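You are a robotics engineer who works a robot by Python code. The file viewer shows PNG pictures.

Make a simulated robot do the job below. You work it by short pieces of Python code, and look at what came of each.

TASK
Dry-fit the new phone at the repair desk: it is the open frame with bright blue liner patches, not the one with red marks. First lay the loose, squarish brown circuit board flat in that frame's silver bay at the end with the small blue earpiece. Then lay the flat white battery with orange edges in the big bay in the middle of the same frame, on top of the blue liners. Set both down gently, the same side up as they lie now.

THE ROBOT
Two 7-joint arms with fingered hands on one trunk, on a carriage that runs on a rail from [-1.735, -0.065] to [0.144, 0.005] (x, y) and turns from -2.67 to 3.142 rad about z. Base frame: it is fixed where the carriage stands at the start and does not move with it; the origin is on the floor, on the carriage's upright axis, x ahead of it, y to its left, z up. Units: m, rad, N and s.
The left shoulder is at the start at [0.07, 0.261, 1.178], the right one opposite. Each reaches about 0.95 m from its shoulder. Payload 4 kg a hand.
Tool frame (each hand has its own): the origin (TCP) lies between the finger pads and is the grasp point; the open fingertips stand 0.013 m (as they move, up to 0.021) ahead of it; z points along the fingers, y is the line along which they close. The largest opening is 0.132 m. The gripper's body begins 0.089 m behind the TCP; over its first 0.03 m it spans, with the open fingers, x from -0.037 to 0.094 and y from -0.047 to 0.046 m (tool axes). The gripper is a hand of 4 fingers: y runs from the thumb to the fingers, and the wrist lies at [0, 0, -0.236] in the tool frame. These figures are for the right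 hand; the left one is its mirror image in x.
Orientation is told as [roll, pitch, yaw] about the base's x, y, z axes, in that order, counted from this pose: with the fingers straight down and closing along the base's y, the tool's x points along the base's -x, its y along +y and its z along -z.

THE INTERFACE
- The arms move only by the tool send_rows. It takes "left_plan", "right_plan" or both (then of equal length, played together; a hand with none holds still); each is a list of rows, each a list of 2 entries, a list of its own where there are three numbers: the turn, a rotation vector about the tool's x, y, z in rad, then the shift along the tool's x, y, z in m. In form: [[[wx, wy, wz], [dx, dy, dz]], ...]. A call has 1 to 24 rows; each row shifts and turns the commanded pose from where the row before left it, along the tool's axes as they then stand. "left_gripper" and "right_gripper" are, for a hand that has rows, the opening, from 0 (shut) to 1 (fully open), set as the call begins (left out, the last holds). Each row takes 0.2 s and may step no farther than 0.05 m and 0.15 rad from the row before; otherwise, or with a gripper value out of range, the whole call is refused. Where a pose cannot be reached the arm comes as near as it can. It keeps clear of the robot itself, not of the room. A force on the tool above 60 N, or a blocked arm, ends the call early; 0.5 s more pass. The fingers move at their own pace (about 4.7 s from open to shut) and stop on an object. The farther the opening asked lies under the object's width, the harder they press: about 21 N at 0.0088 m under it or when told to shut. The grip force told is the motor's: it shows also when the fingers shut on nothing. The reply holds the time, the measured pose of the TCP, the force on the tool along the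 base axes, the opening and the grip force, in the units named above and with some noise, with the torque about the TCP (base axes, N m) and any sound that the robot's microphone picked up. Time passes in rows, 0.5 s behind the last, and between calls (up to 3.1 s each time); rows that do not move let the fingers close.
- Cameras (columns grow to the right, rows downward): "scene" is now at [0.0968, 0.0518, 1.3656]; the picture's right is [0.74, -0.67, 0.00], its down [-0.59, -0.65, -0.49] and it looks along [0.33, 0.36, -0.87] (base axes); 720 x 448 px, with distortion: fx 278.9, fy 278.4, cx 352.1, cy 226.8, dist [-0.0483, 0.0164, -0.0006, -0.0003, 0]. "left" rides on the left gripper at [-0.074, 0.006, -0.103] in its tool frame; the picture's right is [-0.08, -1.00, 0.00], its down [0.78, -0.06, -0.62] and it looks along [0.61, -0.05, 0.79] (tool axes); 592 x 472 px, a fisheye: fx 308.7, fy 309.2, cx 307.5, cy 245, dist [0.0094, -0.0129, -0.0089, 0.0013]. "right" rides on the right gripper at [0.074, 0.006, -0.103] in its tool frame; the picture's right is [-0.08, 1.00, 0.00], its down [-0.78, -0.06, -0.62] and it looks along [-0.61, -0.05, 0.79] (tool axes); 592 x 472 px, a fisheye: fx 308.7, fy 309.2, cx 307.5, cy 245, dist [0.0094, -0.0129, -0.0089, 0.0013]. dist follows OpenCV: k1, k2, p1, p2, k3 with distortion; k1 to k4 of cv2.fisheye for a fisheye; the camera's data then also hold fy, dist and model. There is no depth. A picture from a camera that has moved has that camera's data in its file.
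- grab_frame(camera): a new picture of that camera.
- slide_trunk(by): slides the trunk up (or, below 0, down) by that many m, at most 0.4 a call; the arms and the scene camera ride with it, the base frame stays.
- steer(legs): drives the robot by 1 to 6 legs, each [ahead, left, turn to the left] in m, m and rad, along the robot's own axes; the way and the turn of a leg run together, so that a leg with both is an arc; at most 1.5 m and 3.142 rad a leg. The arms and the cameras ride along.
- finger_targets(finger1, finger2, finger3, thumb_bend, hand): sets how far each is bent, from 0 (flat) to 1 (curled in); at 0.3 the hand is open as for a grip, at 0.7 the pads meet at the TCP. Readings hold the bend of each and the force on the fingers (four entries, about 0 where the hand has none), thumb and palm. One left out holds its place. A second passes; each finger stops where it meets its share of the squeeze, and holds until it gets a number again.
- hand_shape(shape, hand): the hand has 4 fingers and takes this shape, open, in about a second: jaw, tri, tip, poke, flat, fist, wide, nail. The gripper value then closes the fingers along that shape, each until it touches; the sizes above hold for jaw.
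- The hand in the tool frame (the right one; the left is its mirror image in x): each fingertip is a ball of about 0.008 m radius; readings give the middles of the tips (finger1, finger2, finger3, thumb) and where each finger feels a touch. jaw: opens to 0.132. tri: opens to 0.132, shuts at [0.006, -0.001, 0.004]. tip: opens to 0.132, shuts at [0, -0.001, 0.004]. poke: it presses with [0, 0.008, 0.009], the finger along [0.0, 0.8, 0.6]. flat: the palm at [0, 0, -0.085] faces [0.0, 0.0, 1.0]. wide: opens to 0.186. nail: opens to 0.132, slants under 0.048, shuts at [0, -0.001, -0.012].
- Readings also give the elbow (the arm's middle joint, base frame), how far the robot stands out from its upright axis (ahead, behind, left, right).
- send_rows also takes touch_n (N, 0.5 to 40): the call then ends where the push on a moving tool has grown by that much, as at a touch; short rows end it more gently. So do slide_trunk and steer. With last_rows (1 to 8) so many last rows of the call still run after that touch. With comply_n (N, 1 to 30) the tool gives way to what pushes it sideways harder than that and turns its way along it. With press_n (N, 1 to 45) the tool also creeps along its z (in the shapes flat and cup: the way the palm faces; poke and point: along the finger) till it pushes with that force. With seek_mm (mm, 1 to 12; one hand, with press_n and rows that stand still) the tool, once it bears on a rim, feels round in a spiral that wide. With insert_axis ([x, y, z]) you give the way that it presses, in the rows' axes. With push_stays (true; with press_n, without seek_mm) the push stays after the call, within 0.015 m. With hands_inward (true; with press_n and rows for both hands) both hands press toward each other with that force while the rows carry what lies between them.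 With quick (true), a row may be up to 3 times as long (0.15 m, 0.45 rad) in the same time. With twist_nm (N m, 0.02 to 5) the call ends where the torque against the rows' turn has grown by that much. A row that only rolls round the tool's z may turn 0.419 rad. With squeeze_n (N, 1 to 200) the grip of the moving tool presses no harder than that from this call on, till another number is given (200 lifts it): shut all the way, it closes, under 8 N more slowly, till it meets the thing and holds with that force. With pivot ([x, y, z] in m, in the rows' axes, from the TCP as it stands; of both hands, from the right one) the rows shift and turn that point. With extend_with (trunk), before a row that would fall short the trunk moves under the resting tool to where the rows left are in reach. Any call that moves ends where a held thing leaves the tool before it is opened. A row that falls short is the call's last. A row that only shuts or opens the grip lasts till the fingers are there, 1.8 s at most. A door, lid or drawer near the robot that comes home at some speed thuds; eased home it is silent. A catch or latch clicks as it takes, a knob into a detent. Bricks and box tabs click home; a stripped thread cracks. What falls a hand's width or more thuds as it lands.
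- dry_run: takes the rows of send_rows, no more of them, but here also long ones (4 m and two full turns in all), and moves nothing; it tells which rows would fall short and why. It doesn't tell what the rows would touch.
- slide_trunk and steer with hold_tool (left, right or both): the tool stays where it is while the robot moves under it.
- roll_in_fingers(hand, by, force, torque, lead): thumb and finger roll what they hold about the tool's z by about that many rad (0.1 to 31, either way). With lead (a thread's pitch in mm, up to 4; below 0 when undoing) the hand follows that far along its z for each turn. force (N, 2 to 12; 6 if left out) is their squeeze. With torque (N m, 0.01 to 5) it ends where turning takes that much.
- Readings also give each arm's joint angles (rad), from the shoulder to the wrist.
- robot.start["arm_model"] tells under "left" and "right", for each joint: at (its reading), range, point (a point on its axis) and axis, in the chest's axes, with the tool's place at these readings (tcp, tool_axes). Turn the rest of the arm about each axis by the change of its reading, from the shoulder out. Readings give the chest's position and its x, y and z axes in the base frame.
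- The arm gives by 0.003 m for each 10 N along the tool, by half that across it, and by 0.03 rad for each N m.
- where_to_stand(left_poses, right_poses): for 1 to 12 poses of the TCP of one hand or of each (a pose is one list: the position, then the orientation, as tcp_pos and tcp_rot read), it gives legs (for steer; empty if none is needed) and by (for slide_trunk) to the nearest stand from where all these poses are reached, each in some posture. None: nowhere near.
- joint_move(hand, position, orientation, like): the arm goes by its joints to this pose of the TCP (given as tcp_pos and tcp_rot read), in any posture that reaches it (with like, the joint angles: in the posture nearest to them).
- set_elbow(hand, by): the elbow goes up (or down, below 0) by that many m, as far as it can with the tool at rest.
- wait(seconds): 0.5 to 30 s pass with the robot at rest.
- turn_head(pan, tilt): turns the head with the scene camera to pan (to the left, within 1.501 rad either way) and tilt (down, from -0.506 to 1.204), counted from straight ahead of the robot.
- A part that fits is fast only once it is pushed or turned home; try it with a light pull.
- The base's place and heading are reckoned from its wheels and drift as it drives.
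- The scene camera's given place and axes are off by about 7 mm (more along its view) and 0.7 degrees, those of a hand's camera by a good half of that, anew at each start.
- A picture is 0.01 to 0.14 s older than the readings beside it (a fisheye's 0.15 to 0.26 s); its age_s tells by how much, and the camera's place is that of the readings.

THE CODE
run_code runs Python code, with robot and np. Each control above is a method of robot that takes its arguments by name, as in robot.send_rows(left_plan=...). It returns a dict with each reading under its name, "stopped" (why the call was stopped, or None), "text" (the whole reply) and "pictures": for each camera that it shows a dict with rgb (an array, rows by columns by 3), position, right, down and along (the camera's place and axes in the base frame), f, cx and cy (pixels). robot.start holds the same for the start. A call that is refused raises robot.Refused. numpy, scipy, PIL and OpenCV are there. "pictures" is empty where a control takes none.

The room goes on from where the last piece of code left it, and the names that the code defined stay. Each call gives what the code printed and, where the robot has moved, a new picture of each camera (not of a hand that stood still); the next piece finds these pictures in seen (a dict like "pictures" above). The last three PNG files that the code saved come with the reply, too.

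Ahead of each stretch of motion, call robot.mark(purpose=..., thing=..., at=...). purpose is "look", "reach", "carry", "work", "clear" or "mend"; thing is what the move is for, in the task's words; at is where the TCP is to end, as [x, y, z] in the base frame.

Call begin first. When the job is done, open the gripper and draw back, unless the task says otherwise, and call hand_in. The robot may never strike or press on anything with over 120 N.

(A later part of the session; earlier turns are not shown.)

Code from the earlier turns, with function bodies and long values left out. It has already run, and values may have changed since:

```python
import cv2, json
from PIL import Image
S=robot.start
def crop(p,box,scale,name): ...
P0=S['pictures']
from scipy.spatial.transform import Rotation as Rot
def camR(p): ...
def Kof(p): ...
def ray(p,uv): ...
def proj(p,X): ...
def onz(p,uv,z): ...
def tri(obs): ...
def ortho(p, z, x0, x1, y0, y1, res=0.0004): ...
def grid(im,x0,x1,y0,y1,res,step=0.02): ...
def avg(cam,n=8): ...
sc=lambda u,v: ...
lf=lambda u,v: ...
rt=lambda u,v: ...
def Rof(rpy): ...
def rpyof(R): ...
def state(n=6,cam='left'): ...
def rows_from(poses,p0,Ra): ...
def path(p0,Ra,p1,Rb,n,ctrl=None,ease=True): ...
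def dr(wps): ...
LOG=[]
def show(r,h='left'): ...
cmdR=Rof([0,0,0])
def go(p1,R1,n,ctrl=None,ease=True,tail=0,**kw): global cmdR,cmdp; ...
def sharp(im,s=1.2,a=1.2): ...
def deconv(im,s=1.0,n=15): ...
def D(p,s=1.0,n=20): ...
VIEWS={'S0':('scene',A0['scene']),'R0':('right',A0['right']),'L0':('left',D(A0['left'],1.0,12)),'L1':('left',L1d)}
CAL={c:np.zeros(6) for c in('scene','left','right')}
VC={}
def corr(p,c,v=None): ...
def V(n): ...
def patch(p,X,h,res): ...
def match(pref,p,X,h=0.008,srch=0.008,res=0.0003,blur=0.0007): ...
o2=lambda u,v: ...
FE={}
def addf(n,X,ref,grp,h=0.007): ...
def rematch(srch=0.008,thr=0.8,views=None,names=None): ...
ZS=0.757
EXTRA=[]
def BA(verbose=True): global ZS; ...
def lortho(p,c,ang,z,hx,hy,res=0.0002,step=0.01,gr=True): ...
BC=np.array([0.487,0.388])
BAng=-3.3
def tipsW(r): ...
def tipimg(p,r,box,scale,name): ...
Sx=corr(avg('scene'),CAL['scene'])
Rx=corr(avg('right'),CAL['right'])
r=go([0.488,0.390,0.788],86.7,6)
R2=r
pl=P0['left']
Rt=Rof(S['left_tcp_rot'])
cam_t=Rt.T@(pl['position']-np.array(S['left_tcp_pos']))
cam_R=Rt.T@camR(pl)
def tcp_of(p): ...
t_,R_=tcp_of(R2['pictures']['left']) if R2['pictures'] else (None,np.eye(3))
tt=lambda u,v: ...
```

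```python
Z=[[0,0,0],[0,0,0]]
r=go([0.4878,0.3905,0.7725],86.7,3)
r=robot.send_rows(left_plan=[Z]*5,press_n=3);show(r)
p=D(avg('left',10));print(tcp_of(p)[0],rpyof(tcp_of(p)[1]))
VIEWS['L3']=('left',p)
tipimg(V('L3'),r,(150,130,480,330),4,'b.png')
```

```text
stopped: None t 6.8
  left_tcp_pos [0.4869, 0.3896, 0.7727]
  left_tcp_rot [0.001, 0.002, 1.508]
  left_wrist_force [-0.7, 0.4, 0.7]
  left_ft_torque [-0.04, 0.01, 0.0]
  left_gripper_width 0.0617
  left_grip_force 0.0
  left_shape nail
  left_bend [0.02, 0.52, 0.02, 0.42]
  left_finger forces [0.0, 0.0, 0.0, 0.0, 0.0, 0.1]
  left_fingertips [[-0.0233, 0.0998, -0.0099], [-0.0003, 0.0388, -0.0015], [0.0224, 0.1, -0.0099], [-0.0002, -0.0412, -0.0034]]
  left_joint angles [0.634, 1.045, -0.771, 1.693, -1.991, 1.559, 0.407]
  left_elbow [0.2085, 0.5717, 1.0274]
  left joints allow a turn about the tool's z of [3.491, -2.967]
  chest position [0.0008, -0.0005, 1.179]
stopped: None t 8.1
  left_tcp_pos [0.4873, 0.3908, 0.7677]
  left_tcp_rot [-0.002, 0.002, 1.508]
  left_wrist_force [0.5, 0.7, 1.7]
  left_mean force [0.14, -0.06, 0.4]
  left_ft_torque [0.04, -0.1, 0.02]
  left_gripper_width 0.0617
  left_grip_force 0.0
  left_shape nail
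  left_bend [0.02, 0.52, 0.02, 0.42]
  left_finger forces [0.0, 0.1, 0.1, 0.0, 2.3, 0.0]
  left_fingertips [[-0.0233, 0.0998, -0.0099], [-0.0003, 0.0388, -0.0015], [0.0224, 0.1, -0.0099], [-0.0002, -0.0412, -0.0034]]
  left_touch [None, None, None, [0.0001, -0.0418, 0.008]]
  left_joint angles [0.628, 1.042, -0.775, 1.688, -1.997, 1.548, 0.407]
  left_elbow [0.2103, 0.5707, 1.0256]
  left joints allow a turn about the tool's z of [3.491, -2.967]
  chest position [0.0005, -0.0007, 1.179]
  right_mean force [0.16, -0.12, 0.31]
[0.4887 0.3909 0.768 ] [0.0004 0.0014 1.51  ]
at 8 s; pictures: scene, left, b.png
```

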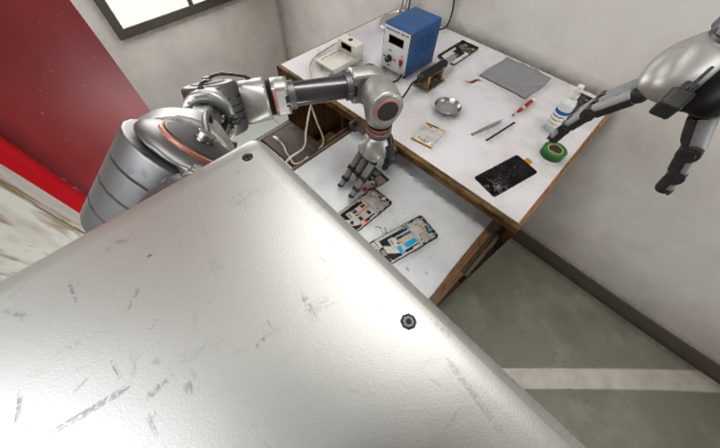

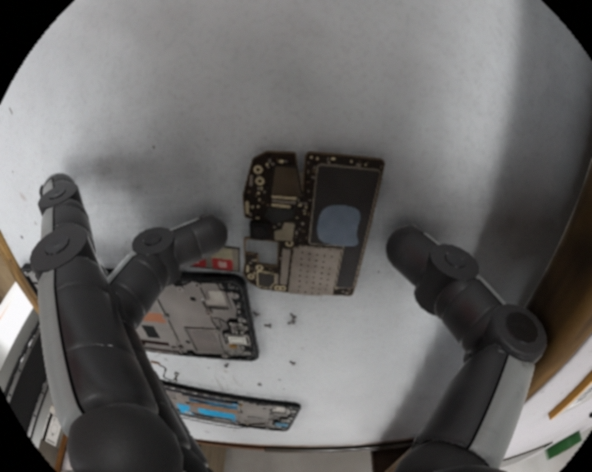

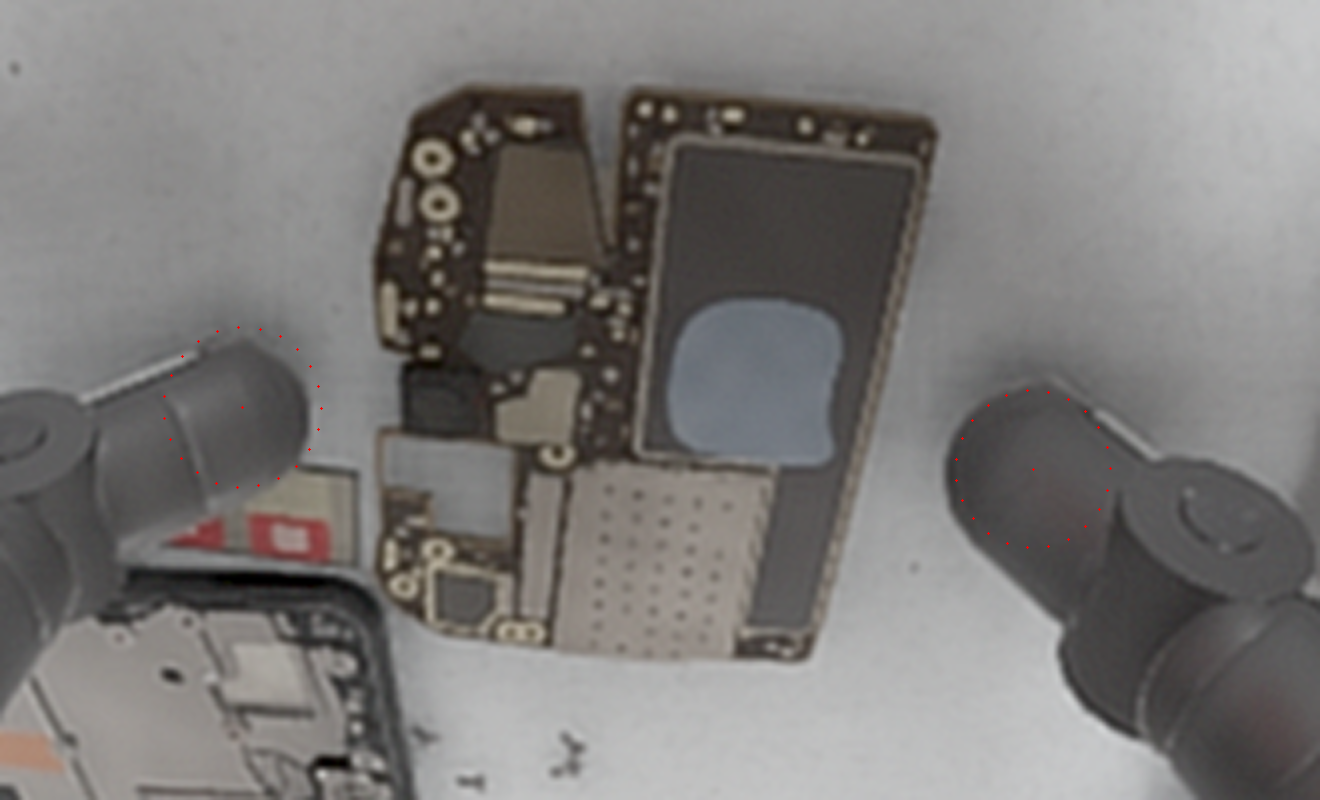

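```python
r=robot.send_rows(left_plan=[Z]*8,left_gripper=0.0,squeeze_n=5,press_n=3);show(r)
p=D(avg('left',10));print(tcp_of(p)[0],rpyof(tcp_of(p)[1]))
L4=corr(p,CAL['left'])
tipimg(L4,r,(150,130,480,330),4,'b.png')
```

```text
stopped: None t 12.6
  left_tcp_pos [0.4869, 0.3896, 0.7598]
  left_tcp_rot [0.01, -0.001, 1.508]
  left_wrist_force [-1.2, 1.0, 3.2]
  left_mean force [-0.21, 0.03, 1.14]
  left_ft_torque [0.02, 0.32, -0.13]
  left_gripper_width 0.0
  left_grip_force 3.1
  left_shape nail
  left_bend [0.09, 0.76, 0.11, 0.89]
  left_finger forces [1.5, 0.0, 1.2, 0.1, 0.1, 0.0]
  left_fingertips [[-0.0226, 0.0926, -0.006], [-0.0003, 0.0038, -0.0106], [0.0227, 0.0929, -0.0047], [0.0002, -0.0105, -0.0119]]
  left_touch [[-0.0227, 0.0926, 0.0025], None, [0.0234, 0.0931, 0.002], None]
  left_joint angles [0.625, 1.031, -0.782, 1.67, -2.002, 1.548, 0.4]
  left_elbow [0.2125, 0.5721, 1.0212]
  left joints allow a turn about the tool's z of [3.491, -2.967]
  chest position [-0.0025, -0.0003, 1.1775]
  right_mean force [-0.26, 0.02, -0.11]
[0.4875 0.3895 0.7611] [ 0.0103 -0.0006  1.51  ]
at 13 s; pictures: scene, left, b.png
```

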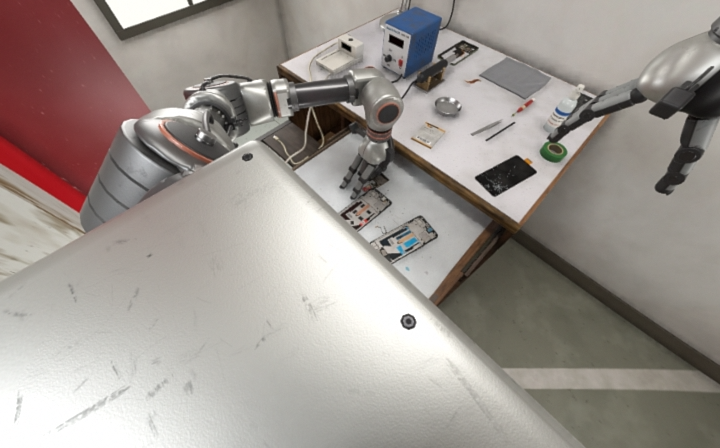

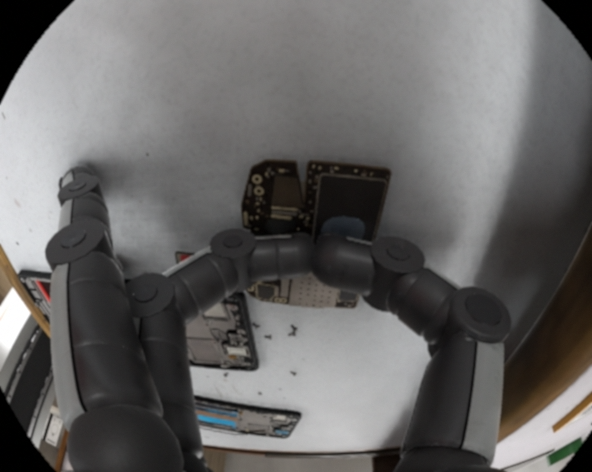

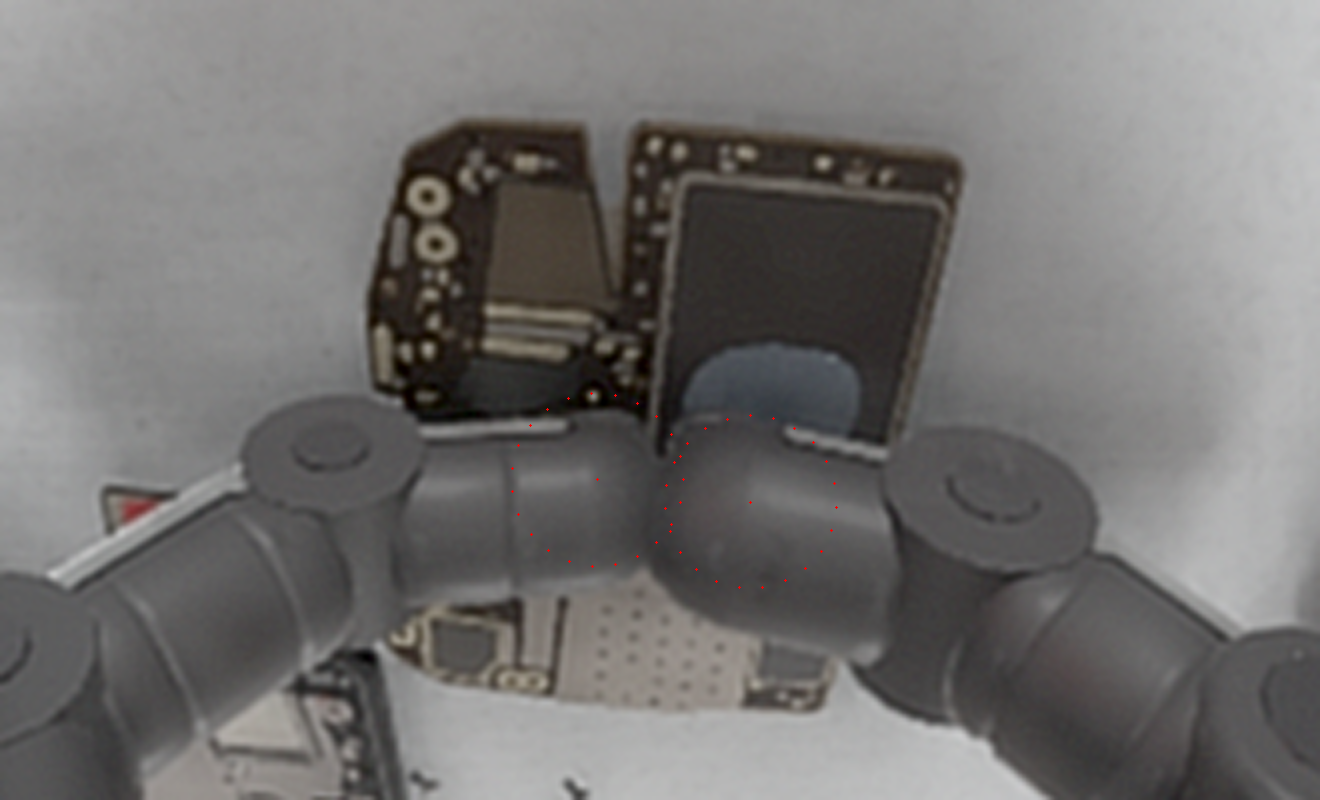

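```python
robot.mark(purpose='mend',thing='brown circuit board',at=[0.4875,0.390,0.763])
cmdp=np.array([0.4875,0.3898,0.7600])
r=go([0.4875,0.3900,0.7725],86.7,3,tail=6,left_gripper=0.044/0.132)
p=D(avg('left',10));print(tcp_of(p)[0],rpyof(tcp_of(p)[1]))
L5=corr(p,CAL['left'])
tipimg(L5,r,(150,130,480,330),4,'b.png')
Rx=corr(avg('right'),CAL['right'])
tipimg(Rx,r,(490,10,592,120),9,'c.png')
```

```text
stopped: None t 14.6
  left_tcp_pos [0.4869, 0.3902, 0.7736]
  left_tcp_rot [0.001, -0.002, 1.514]
  left_wrist_force [0.0, -0.7, 1.0]
  left_mean force [-0.1, -0.19, 0.06]
  left_ft_torque [-0.02, 0.05, 0.01]
  left_gripper_width 0.0425
  left_grip_force 0.1
  left_shape nail
  left_bend [0.02, 0.61, 0.02, 0.42]
  left_finger forces [0.0, 0.1, 0.1, 0.0, 0.0, 0.0]
  left_fingertips [[-0.0236, 0.1028, -0.0122], [0.0004, 0.0299, -0.0108], [0.0229, 0.1003, -0.0099], [0.0005, -0.0324, -0.0133]]
  left_joint angles [0.635, 1.044, -0.773, 1.691, -1.993, 1.562, 0.414]
  left_elbow [0.2125, 0.5709, 1.0259]
  left joints allow a turn about the tool's z of [3.491, -2.967]
  chest position [0.0, -0.0002, 1.1795]
  right_mean force [0.13, -0.12, -0.13]
[0.4886 0.3908 0.7724] [ 0.0032 -0.0003  1.5187]
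at 15 s; pictures: scene, left, b.png, c.png
```

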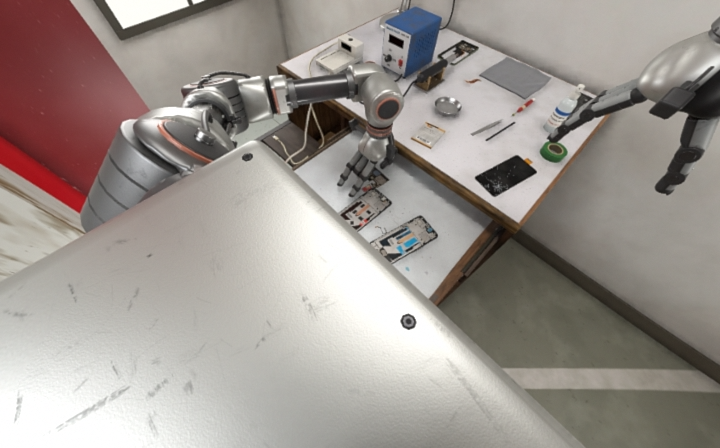

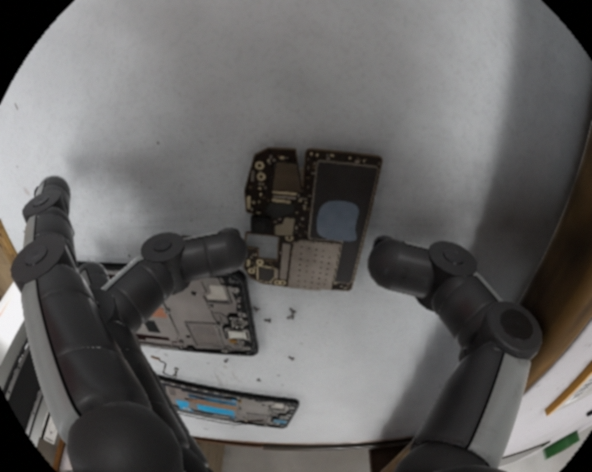

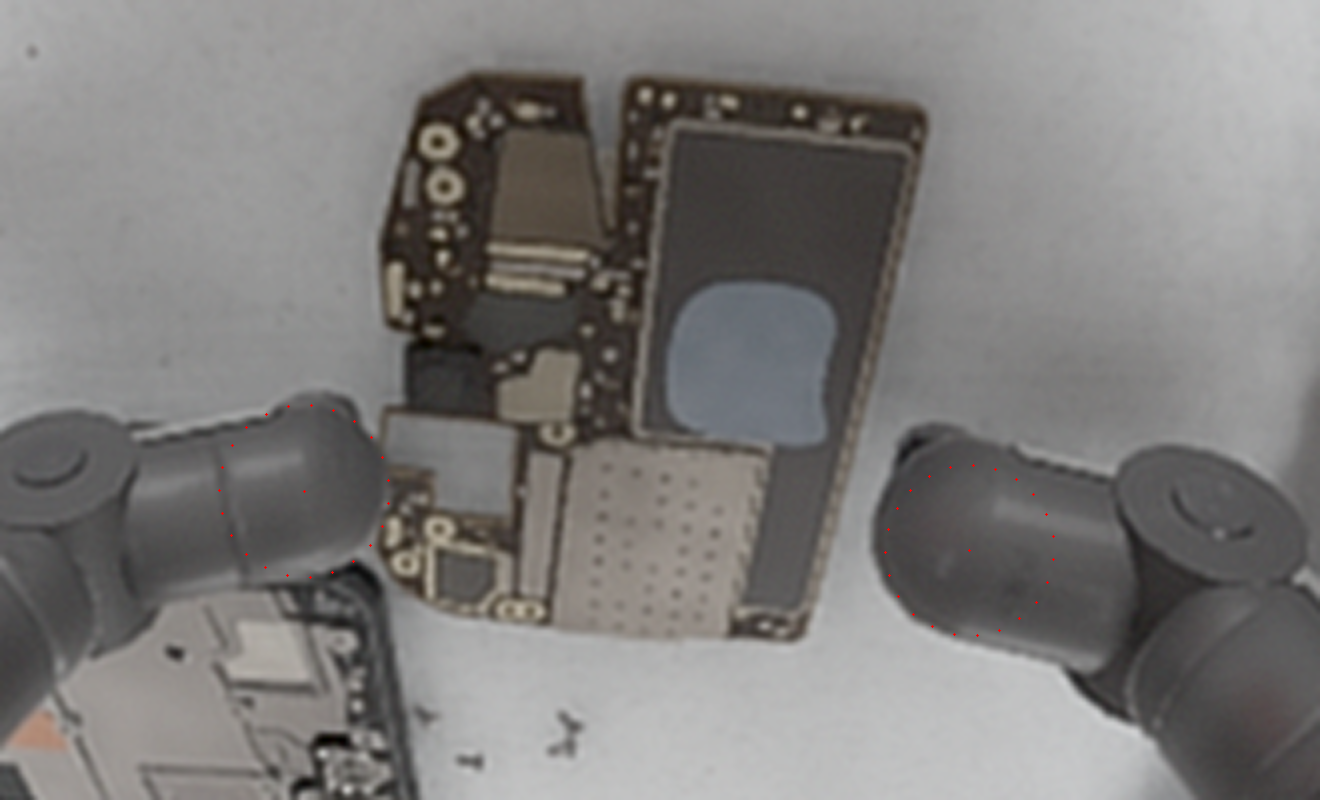

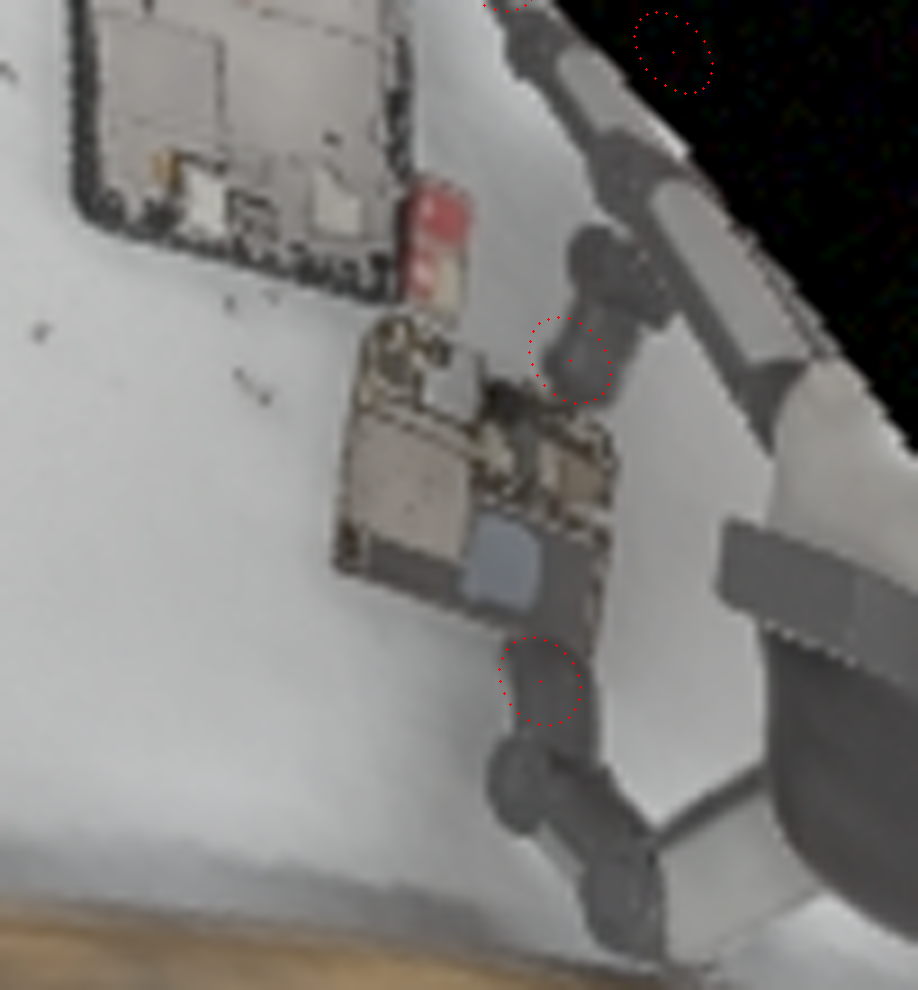

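```python
VIEWS['L5']=('left',D(avg('left',20)))
EXTRA[:]=[lambda x,k:np.array([(x[k]-0.7598)/0.0007])]
rematch(0.003,0.85,views=['L3','L5']);BA(False)
def toolcam(p,c=None):
    q=dict(p);q['position']=cam_t;q['right'],q['down'],q['along']=cam_R.T
    return corr(q,CAL['left'] if c is None else c)
def onx(p,uv,x=0):
    d=ray(p,uv);t=(x-p['position'][0])/d[:,0];return p['position']+d*t[:,None]
tc=toolcam(VIEWS['L5'][1])
def sideview(p,name=None,x=0,res=0.0001,y0=-0.06,y1=0.06,z0=-0.03,z1=0.02):
    tc=toolcam(p)
    zs=np.arange(z0,z1,res);ys=np.arange(y1,y0,-res)
    ZZ,YY=np.meshgrid(zs,ys,indexing='ij')
    uv=proj(tc,np.c_[np.full(ZZ.size,x),YY.ravel(),ZZ.ravel()]).astype(np.float32)
    im=cv2.remap(np.asarray(p['rgb']),uv[:,0].reshape(ZZ.shape),uv[:,1].reshape(ZZ.shape),cv2.INTER_CUBIC)
    im=(255*(im/255.)**0.6).astype(np.uint8)
    im=grid(im,-z1,-z0,y0,y1,res,0.01)
    if name:Image.fromarray(im).save(name)
    return im
sideview(VIEWS['L5'][1],'a.png')
print(proj(tc,np.array(r['left_fingertips'])))
t_,R_=tcp_of(VIEWS['L5'][1])
zz=t_[2]-ZS-0.001
for nm,uv in {'far edge':(878,370),'notch':(405,375),'hull1':(386,322),'hull2':(385,412),'tab':(380,560),'c1':(930,112),'c2':(806,636)}.items():
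    print(nm,onz(tc,tt(*uv),zz))
```

```text
scene [-0.0007  0.     -0.0098  0.0097  0.0005  0.0066] [0.0031 0.0032 0.0035 0.0044 0.0042 0.0044]
left [ 0.001  -0.0023  0.0071 -0.0013 -0.0039 -0.0002] [0.0006 0.0008 0.0007 0.0015 0.0023 0.0025]
right [ 0.0022  0.0007  0.0022 -0.0014  0.0036 -0.0007] [0.0019 0.0018 0.0023 0.0037 0.0035 0.0031]
ZS 0.7599973530430387 0.0006908216712562532 cost 37.68595527555965
[[ 53.2692 196.7617]
 [227.4901 254.0356]
 [ 94.3651 279.2417]
 [395.9816 268.2467]]
far edge [[-0.0028 -0.0253  0.0114]]
notch [[0.0016 0.0245 0.0114]]
hull1 [[-0.0049  0.0263  0.0114]]
hull2 [[0.0066 0.0269 0.0114]]
tab [[0.0285 0.0286 0.0114]]
c1 [[-0.0321 -0.025   0.0114]]
c2 [[ 0.0375 -0.0241  0.0114]]
at 15 s; pictures: a.png
```

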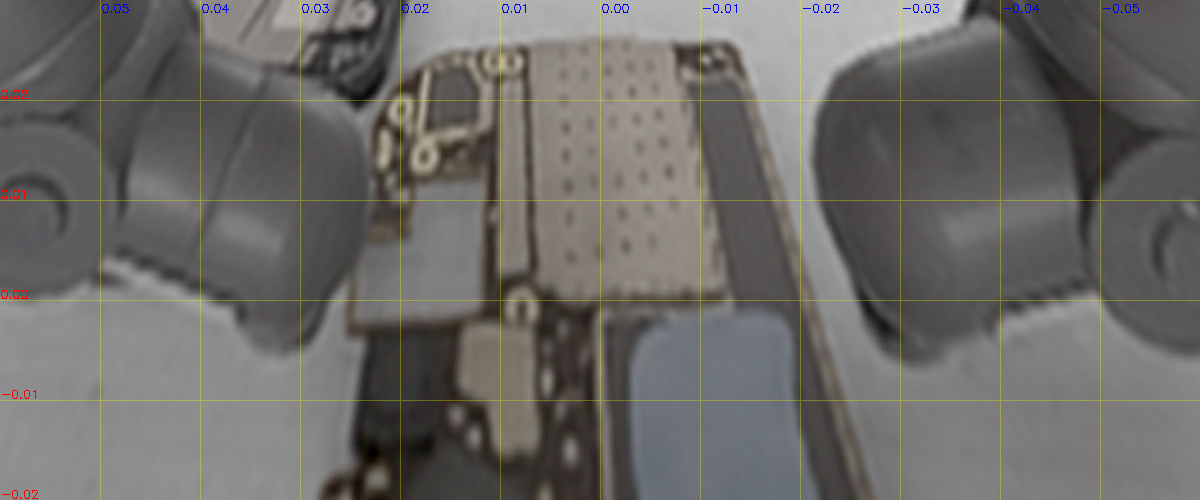

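```python
r=go([0.4872,0.3895,0.7630],86.6,3,left_gripper=0.0485/0.132)
r=robot.send_rows(left_plan=[Z]*8,press_n=3);show(r)
p=D(avg('left',10));print(tcp_of(p)[0],rpyof(tcp_of(p)[1]))
L6=corr(p,CAL['left'])
tipimg(L6,r,(150,130,480,330),4,'b.png')
```

```text
stopped: None t 15.6
  left_tcp_pos [0.4866, 0.3896, 0.7621]
  left_tcp_rot [0.001, -0.002, 1.514]
  left_wrist_force [0.2, 0.3, 1.1]
  left_ft_torque [0.01, -0.02, -0.01]
  left_gripper_width 0.0488
  left_grip_force 0.1
  left_shape nail
  left_bend [0.02, 0.59, 0.02, 0.42]
  left_finger forces [0.1, 0.1, 0.1, 0.1, 0.0, 0.0]
  left_fingertips [[-0.0236, 0.1028, -0.0122], [0.0, 0.0318, -0.0105], [0.0229, 0.1003, -0.0099], [-0.0002, -0.0328, -0.0137]]
  left_joint angles [0.623, 1.035, -0.78, 1.681, -2.005, 1.545, 0.414]
  left_elbow [0.2079, 0.5693, 1.0199]
  left joints allow a turn about the tool's z of [3.491, -2.967]
  chest position [-0.0001, -0.0002, 1.1795]
stopped: None t 17.4
  left_tcp_pos [0.4866, 0.3881, 0.7558]
  left_tcp_rot [0.005, -0.003, 1.514]
  left_wrist_force [-0.1, 0.4, 2.7]
  left_mean force [-0.2, 0.06, 1.26]
  left_ft_torque [0.01, 0.08, -0.05]
  left_gripper_width 0.0488
  left_grip_force 0.0
  left_shape nail
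  left_bend [0.02, 0.59, 0.02, 0.42]
  left_finger forces [0.1, 2.6, 0.0, 0.0, 0.1, 0.1]
  left_fingertips [[-0.0236, 0.1028, -0.0122], [0.0, 0.0318, -0.0105], [0.0229, 0.1003, -0.0099], [-0.0002, -0.0328, -0.0137]]
  left_touch [None, [0.0004, 0.0272, -0.0036], None, None]
  left_joint angles [0.62, 1.03, -0.784, 1.672, -2.009, 1.538, 0.408]
  left_elbow [0.2125, 0.5678, 1.0202]
  left joints allow a turn about the tool's z of [3.491, -2.967]
  chest position [-0.0004, -0.0004, 1.1795]
  right_mean force [-0.04, -0.09, -0.25]
[0.489  0.3888 0.7579] [0.0058 0.     1.5167]
at 17 s; pictures: scene, left, b.png
```

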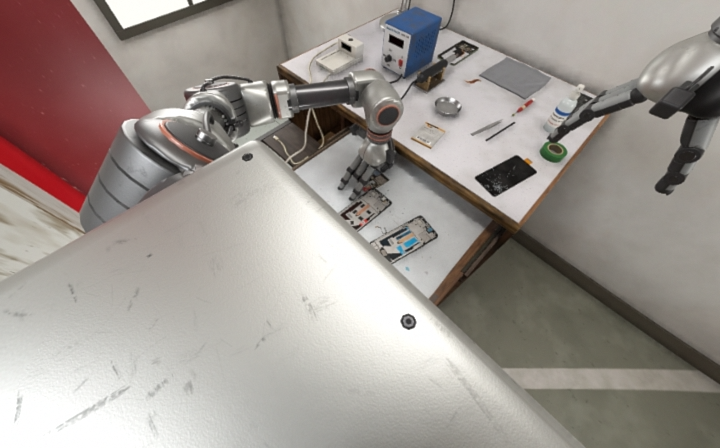

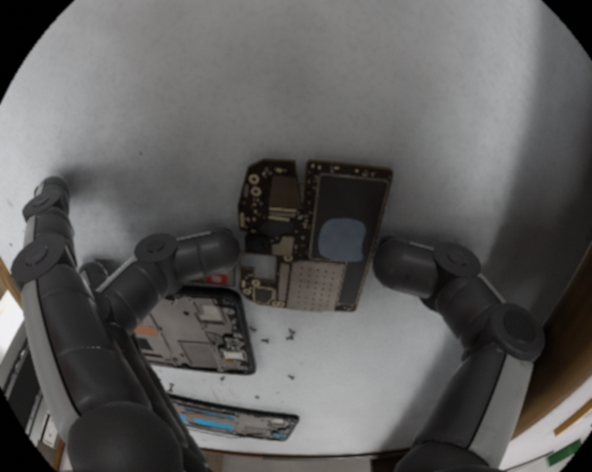

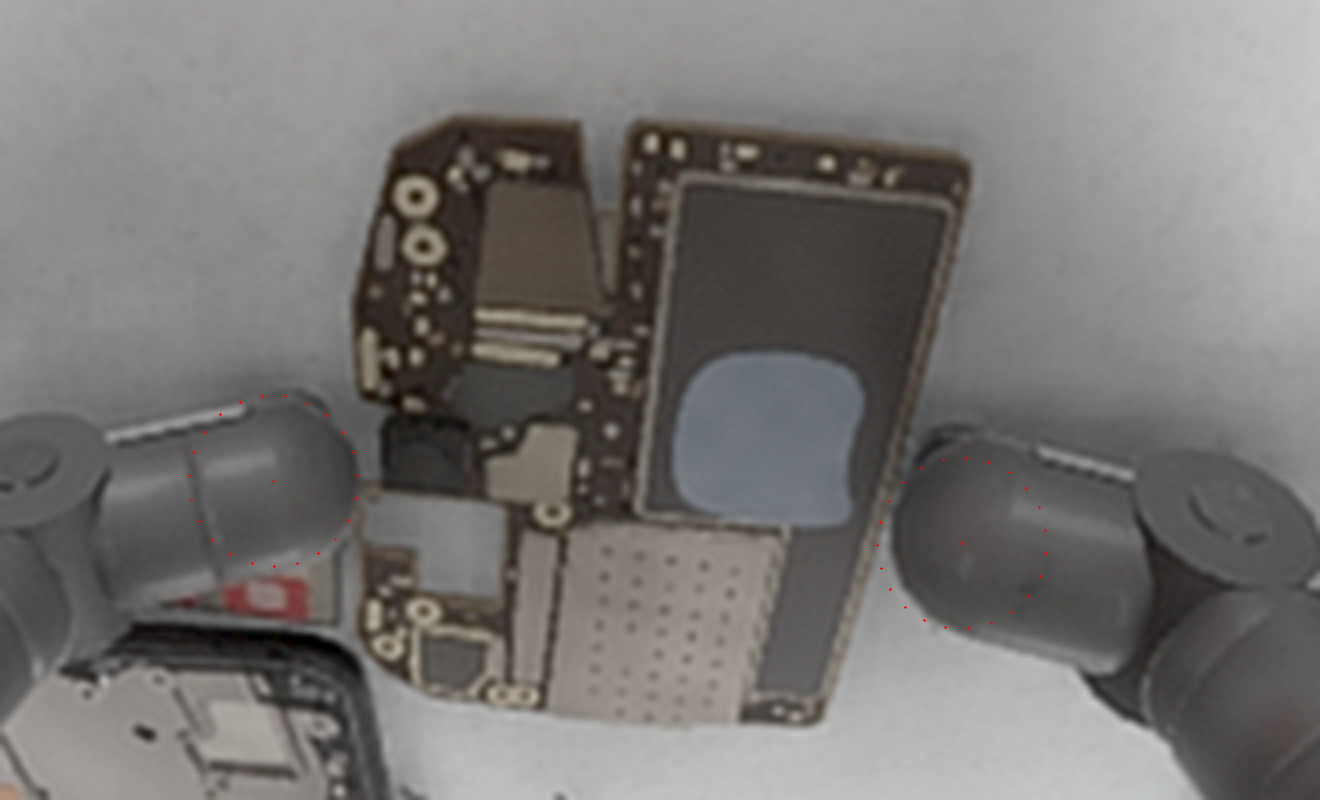

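```python
VIEWS['L6']=('left',D(avg('left',20)))
# more shelf specks from the close views
def findspecks(vn,zs,box,n=25,pre='k'):
    p=V(vn);res=0.00025
    im=cv2.cvtColor(ortho(p,zs,*box,res=res),cv2.COLOR_RGB2GRAY).astype(np.float32)
    d=cv2.GaussianBlur(im,(0,0),8)-cv2.GaussianBlur(im,(0,0),2)
    return im,d
im,d=findspecks('L3',ZS,(0.36,0.57,0.28,0.52))
Image.fromarray(np.clip(128-d*15,0,255).astype(np.uint8)).save('a.png')
im,d=findspecks('L6',ZS,(0.36,0.57,0.28,0.52))
Image.fromarray(np.clip(128-d*15,0,255).astype(np.uint8)).save('b.png')
a=sideview(VIEWS['L6'][1]);b=sideview(VIEWS['L3'][1])
Image.fromarray(np.vstack([a,b])).save('c.png')
ps=[robot.grab_frame(camera='left')['pictures']['left'] for i in range(4)]
for q in ps:print(q['position'],q['along'])
```

```text
[0.4866 0.4638 0.8605] [ 0.0101 -0.6159 -0.7878]
[0.4866 0.4638 0.8605] [ 0.0101 -0.6159 -0.7878]
[0.4866 0.4638 0.8605] [ 0.0101 -0.6159 -0.7878]
[0.4866 0.4638 0.8605] [ 0.0101 -0.6159 -0.7878]
at 17 s; pictures: a.png, b.png, c.png
```

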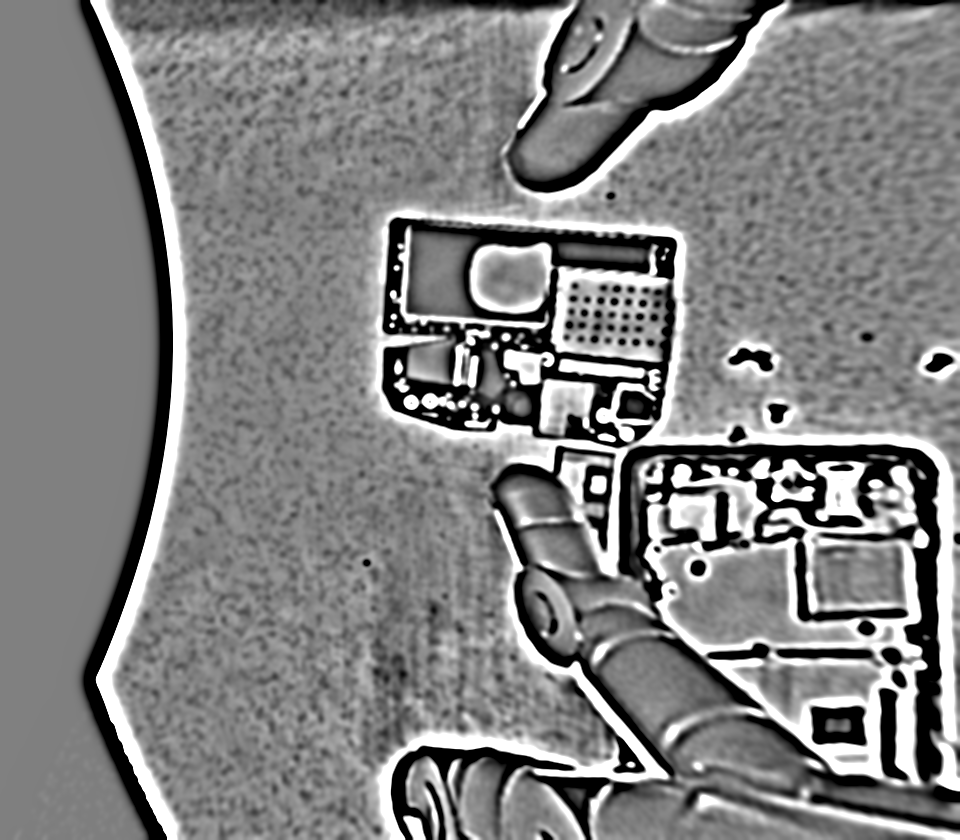

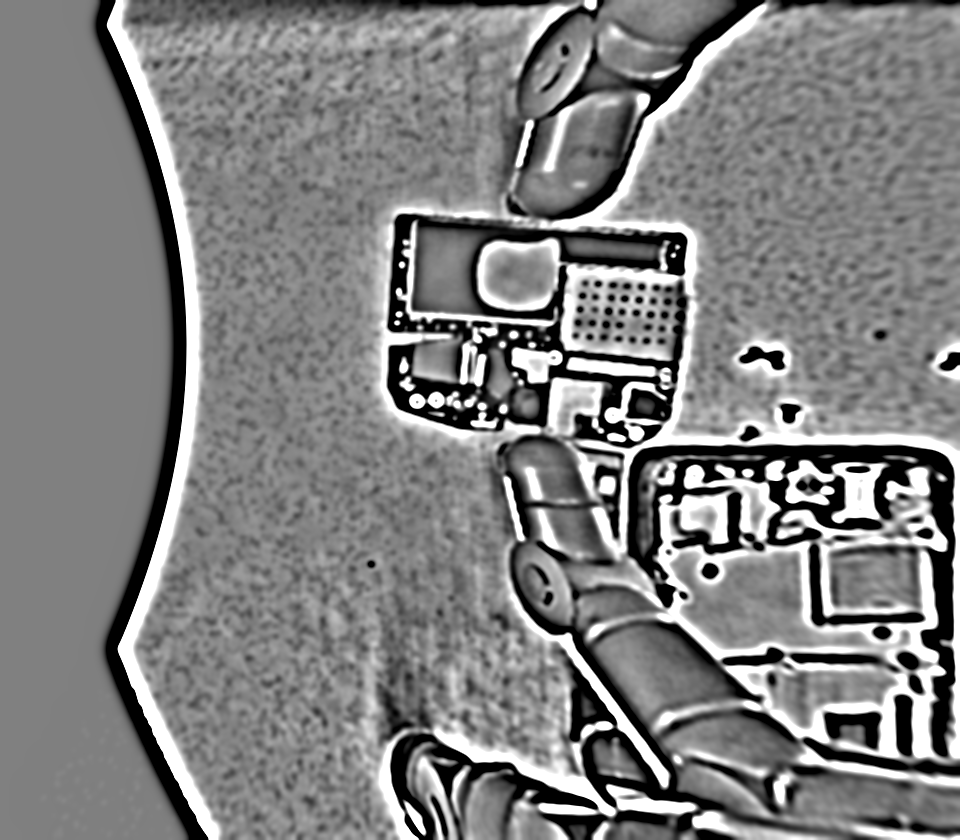

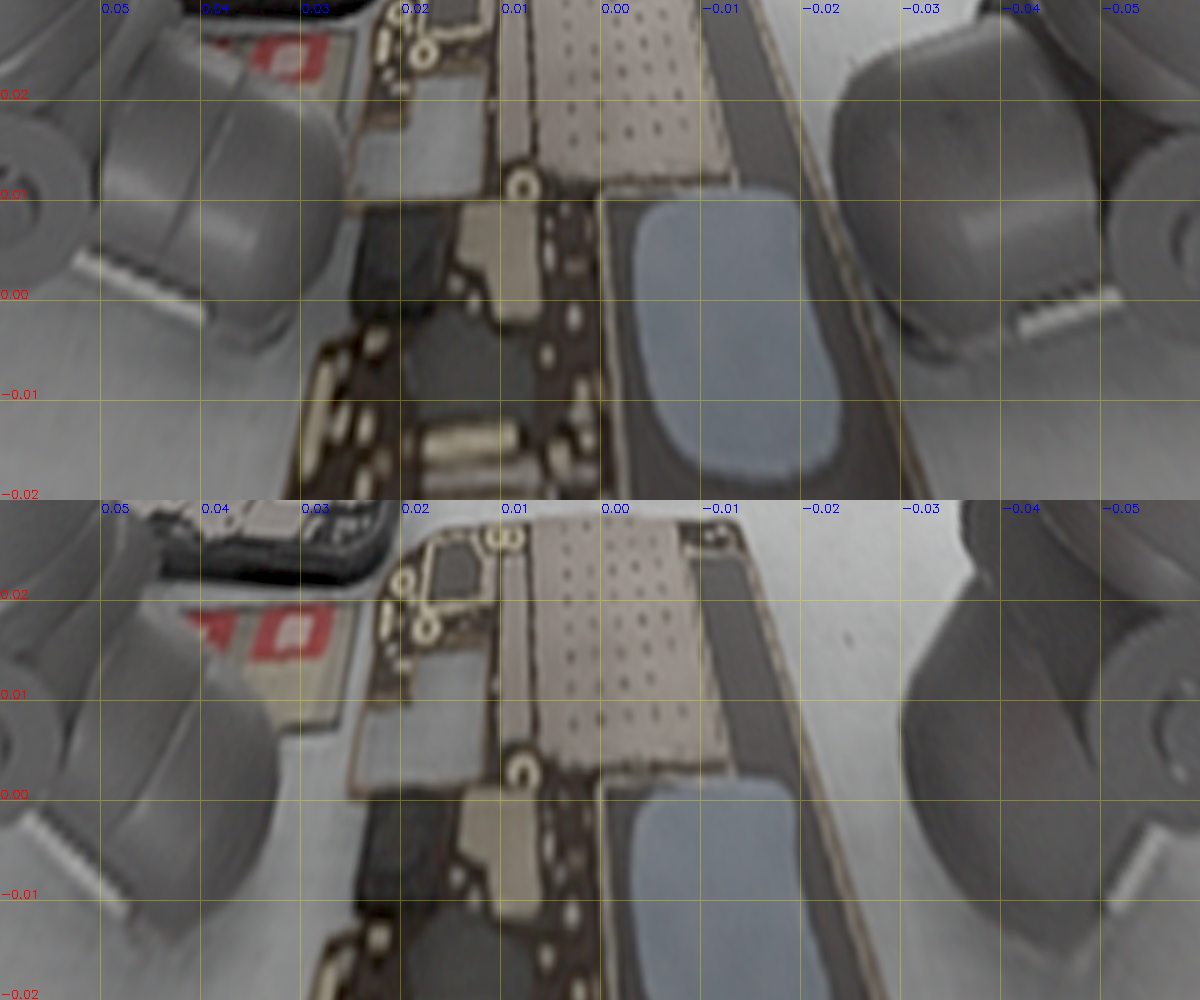

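```python
r=robot.send_rows(left_plan=[[[-0.004,0,0],[0,0,0]]]*2+[Z]*3,press_n=4);show(r)
```

```text
stopped: None t 18.6
  left_tcp_pos [0.4888, 0.3884, 0.7564]
  left_tcp_rot [0.008, -0.002, 1.515]
  left_wrist_force [-0.4, 0.1, 3.5]
  left_mean force [-0.93, 0.17, 5.0]
  left_ft_torque [0.0, 0.05, 0.0]
  left_gripper_width 0.049
  left_grip_force 0.0
  left_shape nail
  left_bend [0.02, 0.59, 0.02, 0.42]
  left_finger forces [0.1, 1.9, 0.0, 0.1, 0.0, 0.1]
  left_fingertips [[-0.0236, 0.1028, -0.0122], [0.0001, 0.0311, -0.0098], [0.0229, 0.1003, -0.0099], [-0.0002, -0.0328, -0.0137]]
  left_touch [None, [0.0006, 0.0277, -0.0024], None, None]
  left_joint angles [0.621, 1.028, -0.784, 1.67, -2.009, 1.541, 0.408]
  left_elbow [0.2109, 0.5684, 1.0189]
  left joints allow a turn about the tool's z of [3.491, -2.967]
  chest position [-0.0004, -0.0005, 1.1795]
  right_mean force [0.32, 0.1, 0.17]
at 19 s; pictures: scene
```

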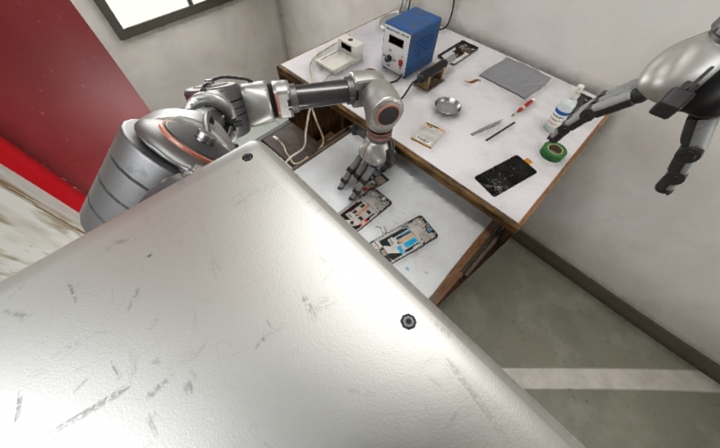

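```python
r=robot.send_rows(left_plan=[Z]*3,left_gripper=0.030/0.132,squeeze_n=5,press_n=3);show(r)
p=D(avg('left',12));print(tcp_of(p)[0],rpyof(tcp_of(p)[1]))
VIEWS['L7']=('left',p)
tipimg(V('L7'),r,(150,130,480,330),4,'b.png')
```

```text
stopped: None t 20.1
  left_tcp_pos [0.4883, 0.3882, 0.7566]
  left_tcp_rot [0.018, -0.001, 1.514]
  left_wrist_force [-1.4, 1.0, 4.5]
  left_mean force [-0.57, 0.31, 3.45]
  left_ft_torque [0.02, 0.45, -0.02]
  left_gripper_width 0.0415
  left_grip_force 5.5
  left_shape nail
  left_bend [0.07, 0.61, 0.07, 0.45]
  left_finger forces [2.3, 7.7, 2.2, 0.0, 6.7, 0.0]
  left_fingertips [[-0.0229, 0.0966, -0.0067], [0.0002, 0.0299, -0.0119], [0.0227, 0.0964, -0.0074], [-0.0002, -0.0297, -0.0114]]
  left_touch [[-0.0234, 0.0957, -0.0001], [-0.0015, 0.0265, -0.0033], [0.0226, 0.0963, -0.0005], [-0.0002, -0.0234, -0.0052]]
  left_joint angles [0.625, 1.025, -0.785, 1.663, -2.005, 1.55, 0.405]
  left_elbow [0.2113, 0.5674, 1.018]
  left joints allow a turn about the tool's z of [3.491, -2.967]
  chest position [-0.0007, 0.0002, 1.1771]
  right_mean force [-0.16, -0.03, -0.06]
[0.4882 0.3894 0.7584] [ 0.0184 -0.0034  1.5147]
at 20 s; pictures: scene, left, b.png
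```

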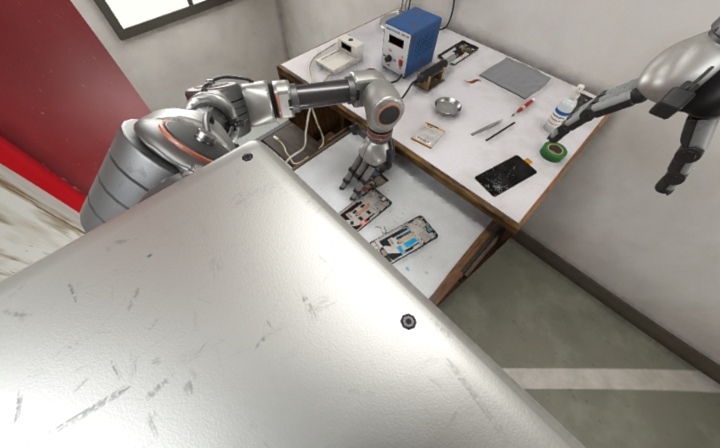

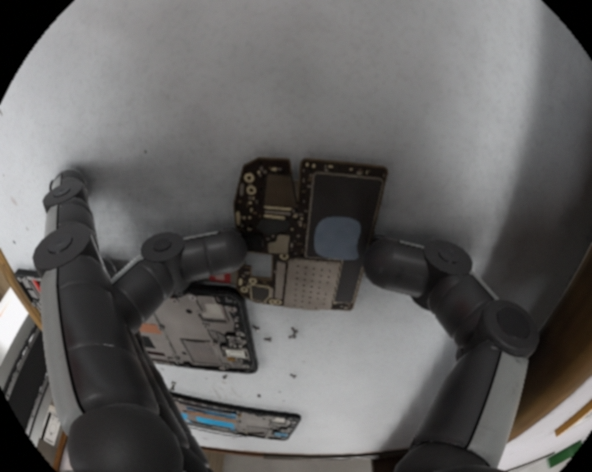

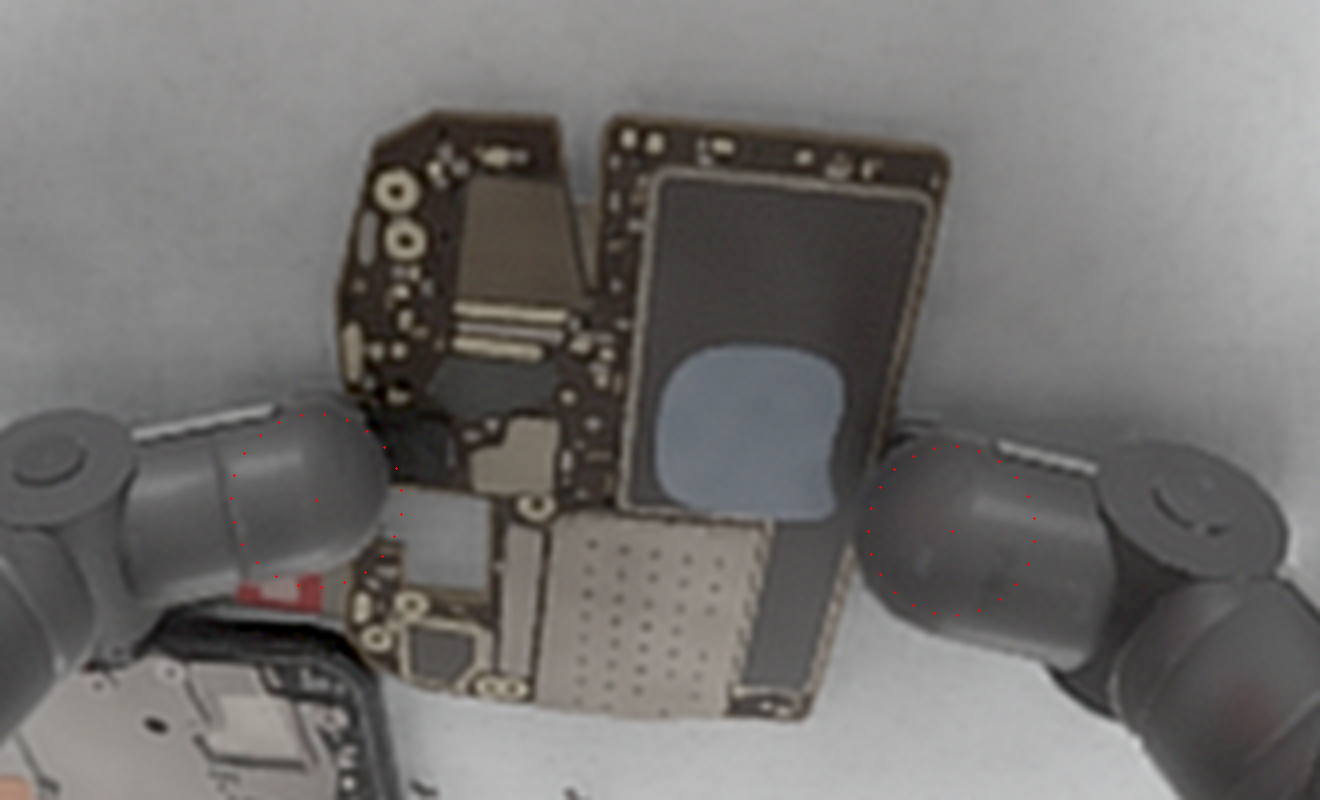

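```python
robot.mark(purpose='carry',thing='brown circuit board',at=[0.451,0.184,0.762])
cmdp=np.array([0.4878,0.3890,0.7560]);cmdR=cmdR@Rot.from_rotvec([-0.008,0,0]).as_matrix()
r=go(cmdp+[0,0,0.026],cmdR,5)
p=D(avg('left',12));print(tcp_of(p)[0],rpyof(tcp_of(p)[1]))
VIEWS['L8']=('left',p)
tipimg(V('L8'),r,(150,130,480,330),4,'b.png')
Rx=corr(avg('right'),CAL['right'])
tipimg(Rx,r,(490,10,592,120),9,'c.png')
```

```text
stopped: None t 21.3
  left_tcp_pos [0.4898, 0.3895, 0.7824]
  left_tcp_rot [0.009, 0.0, 1.514]
  left_wrist_force [-0.1, -0.8, -1.1]
  left_ft_torque [-0.01, 0.02, 0.0]
  left_gripper_width 0.041
  left_grip_force 5.0
  left_shape nail
  left_bend [0.11, 0.61, 0.11, 0.45]
  left_finger forces [0.0, 12.6, 0.0, 0.1, 9.5, 0.0]
  left_fingertips [[-0.0232, 0.0917, -0.0045], [0.0002, 0.0286, -0.0103], [0.0228, 0.0925, -0.0046], [0.0005, -0.029, -0.0123]]
  left_touch [None, [-0.0024, 0.0268, -0.0048], None, [0.0018, -0.0227, -0.0033]]
  left_joint angles [0.653, 1.045, -0.77, 1.698, -1.979, 1.588, 0.415]
  left_elbow [0.2135, 0.5721, 1.0291]
  left joints allow a turn about the tool's z of [3.491, -2.793]
  chest position [0.0008, 0.0005, 1.1787]
[0.4889 0.3892 0.7837] [0.0104 0.0027 1.5137]
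at 21 s; pictures: scene, left, b.png, c.png
```

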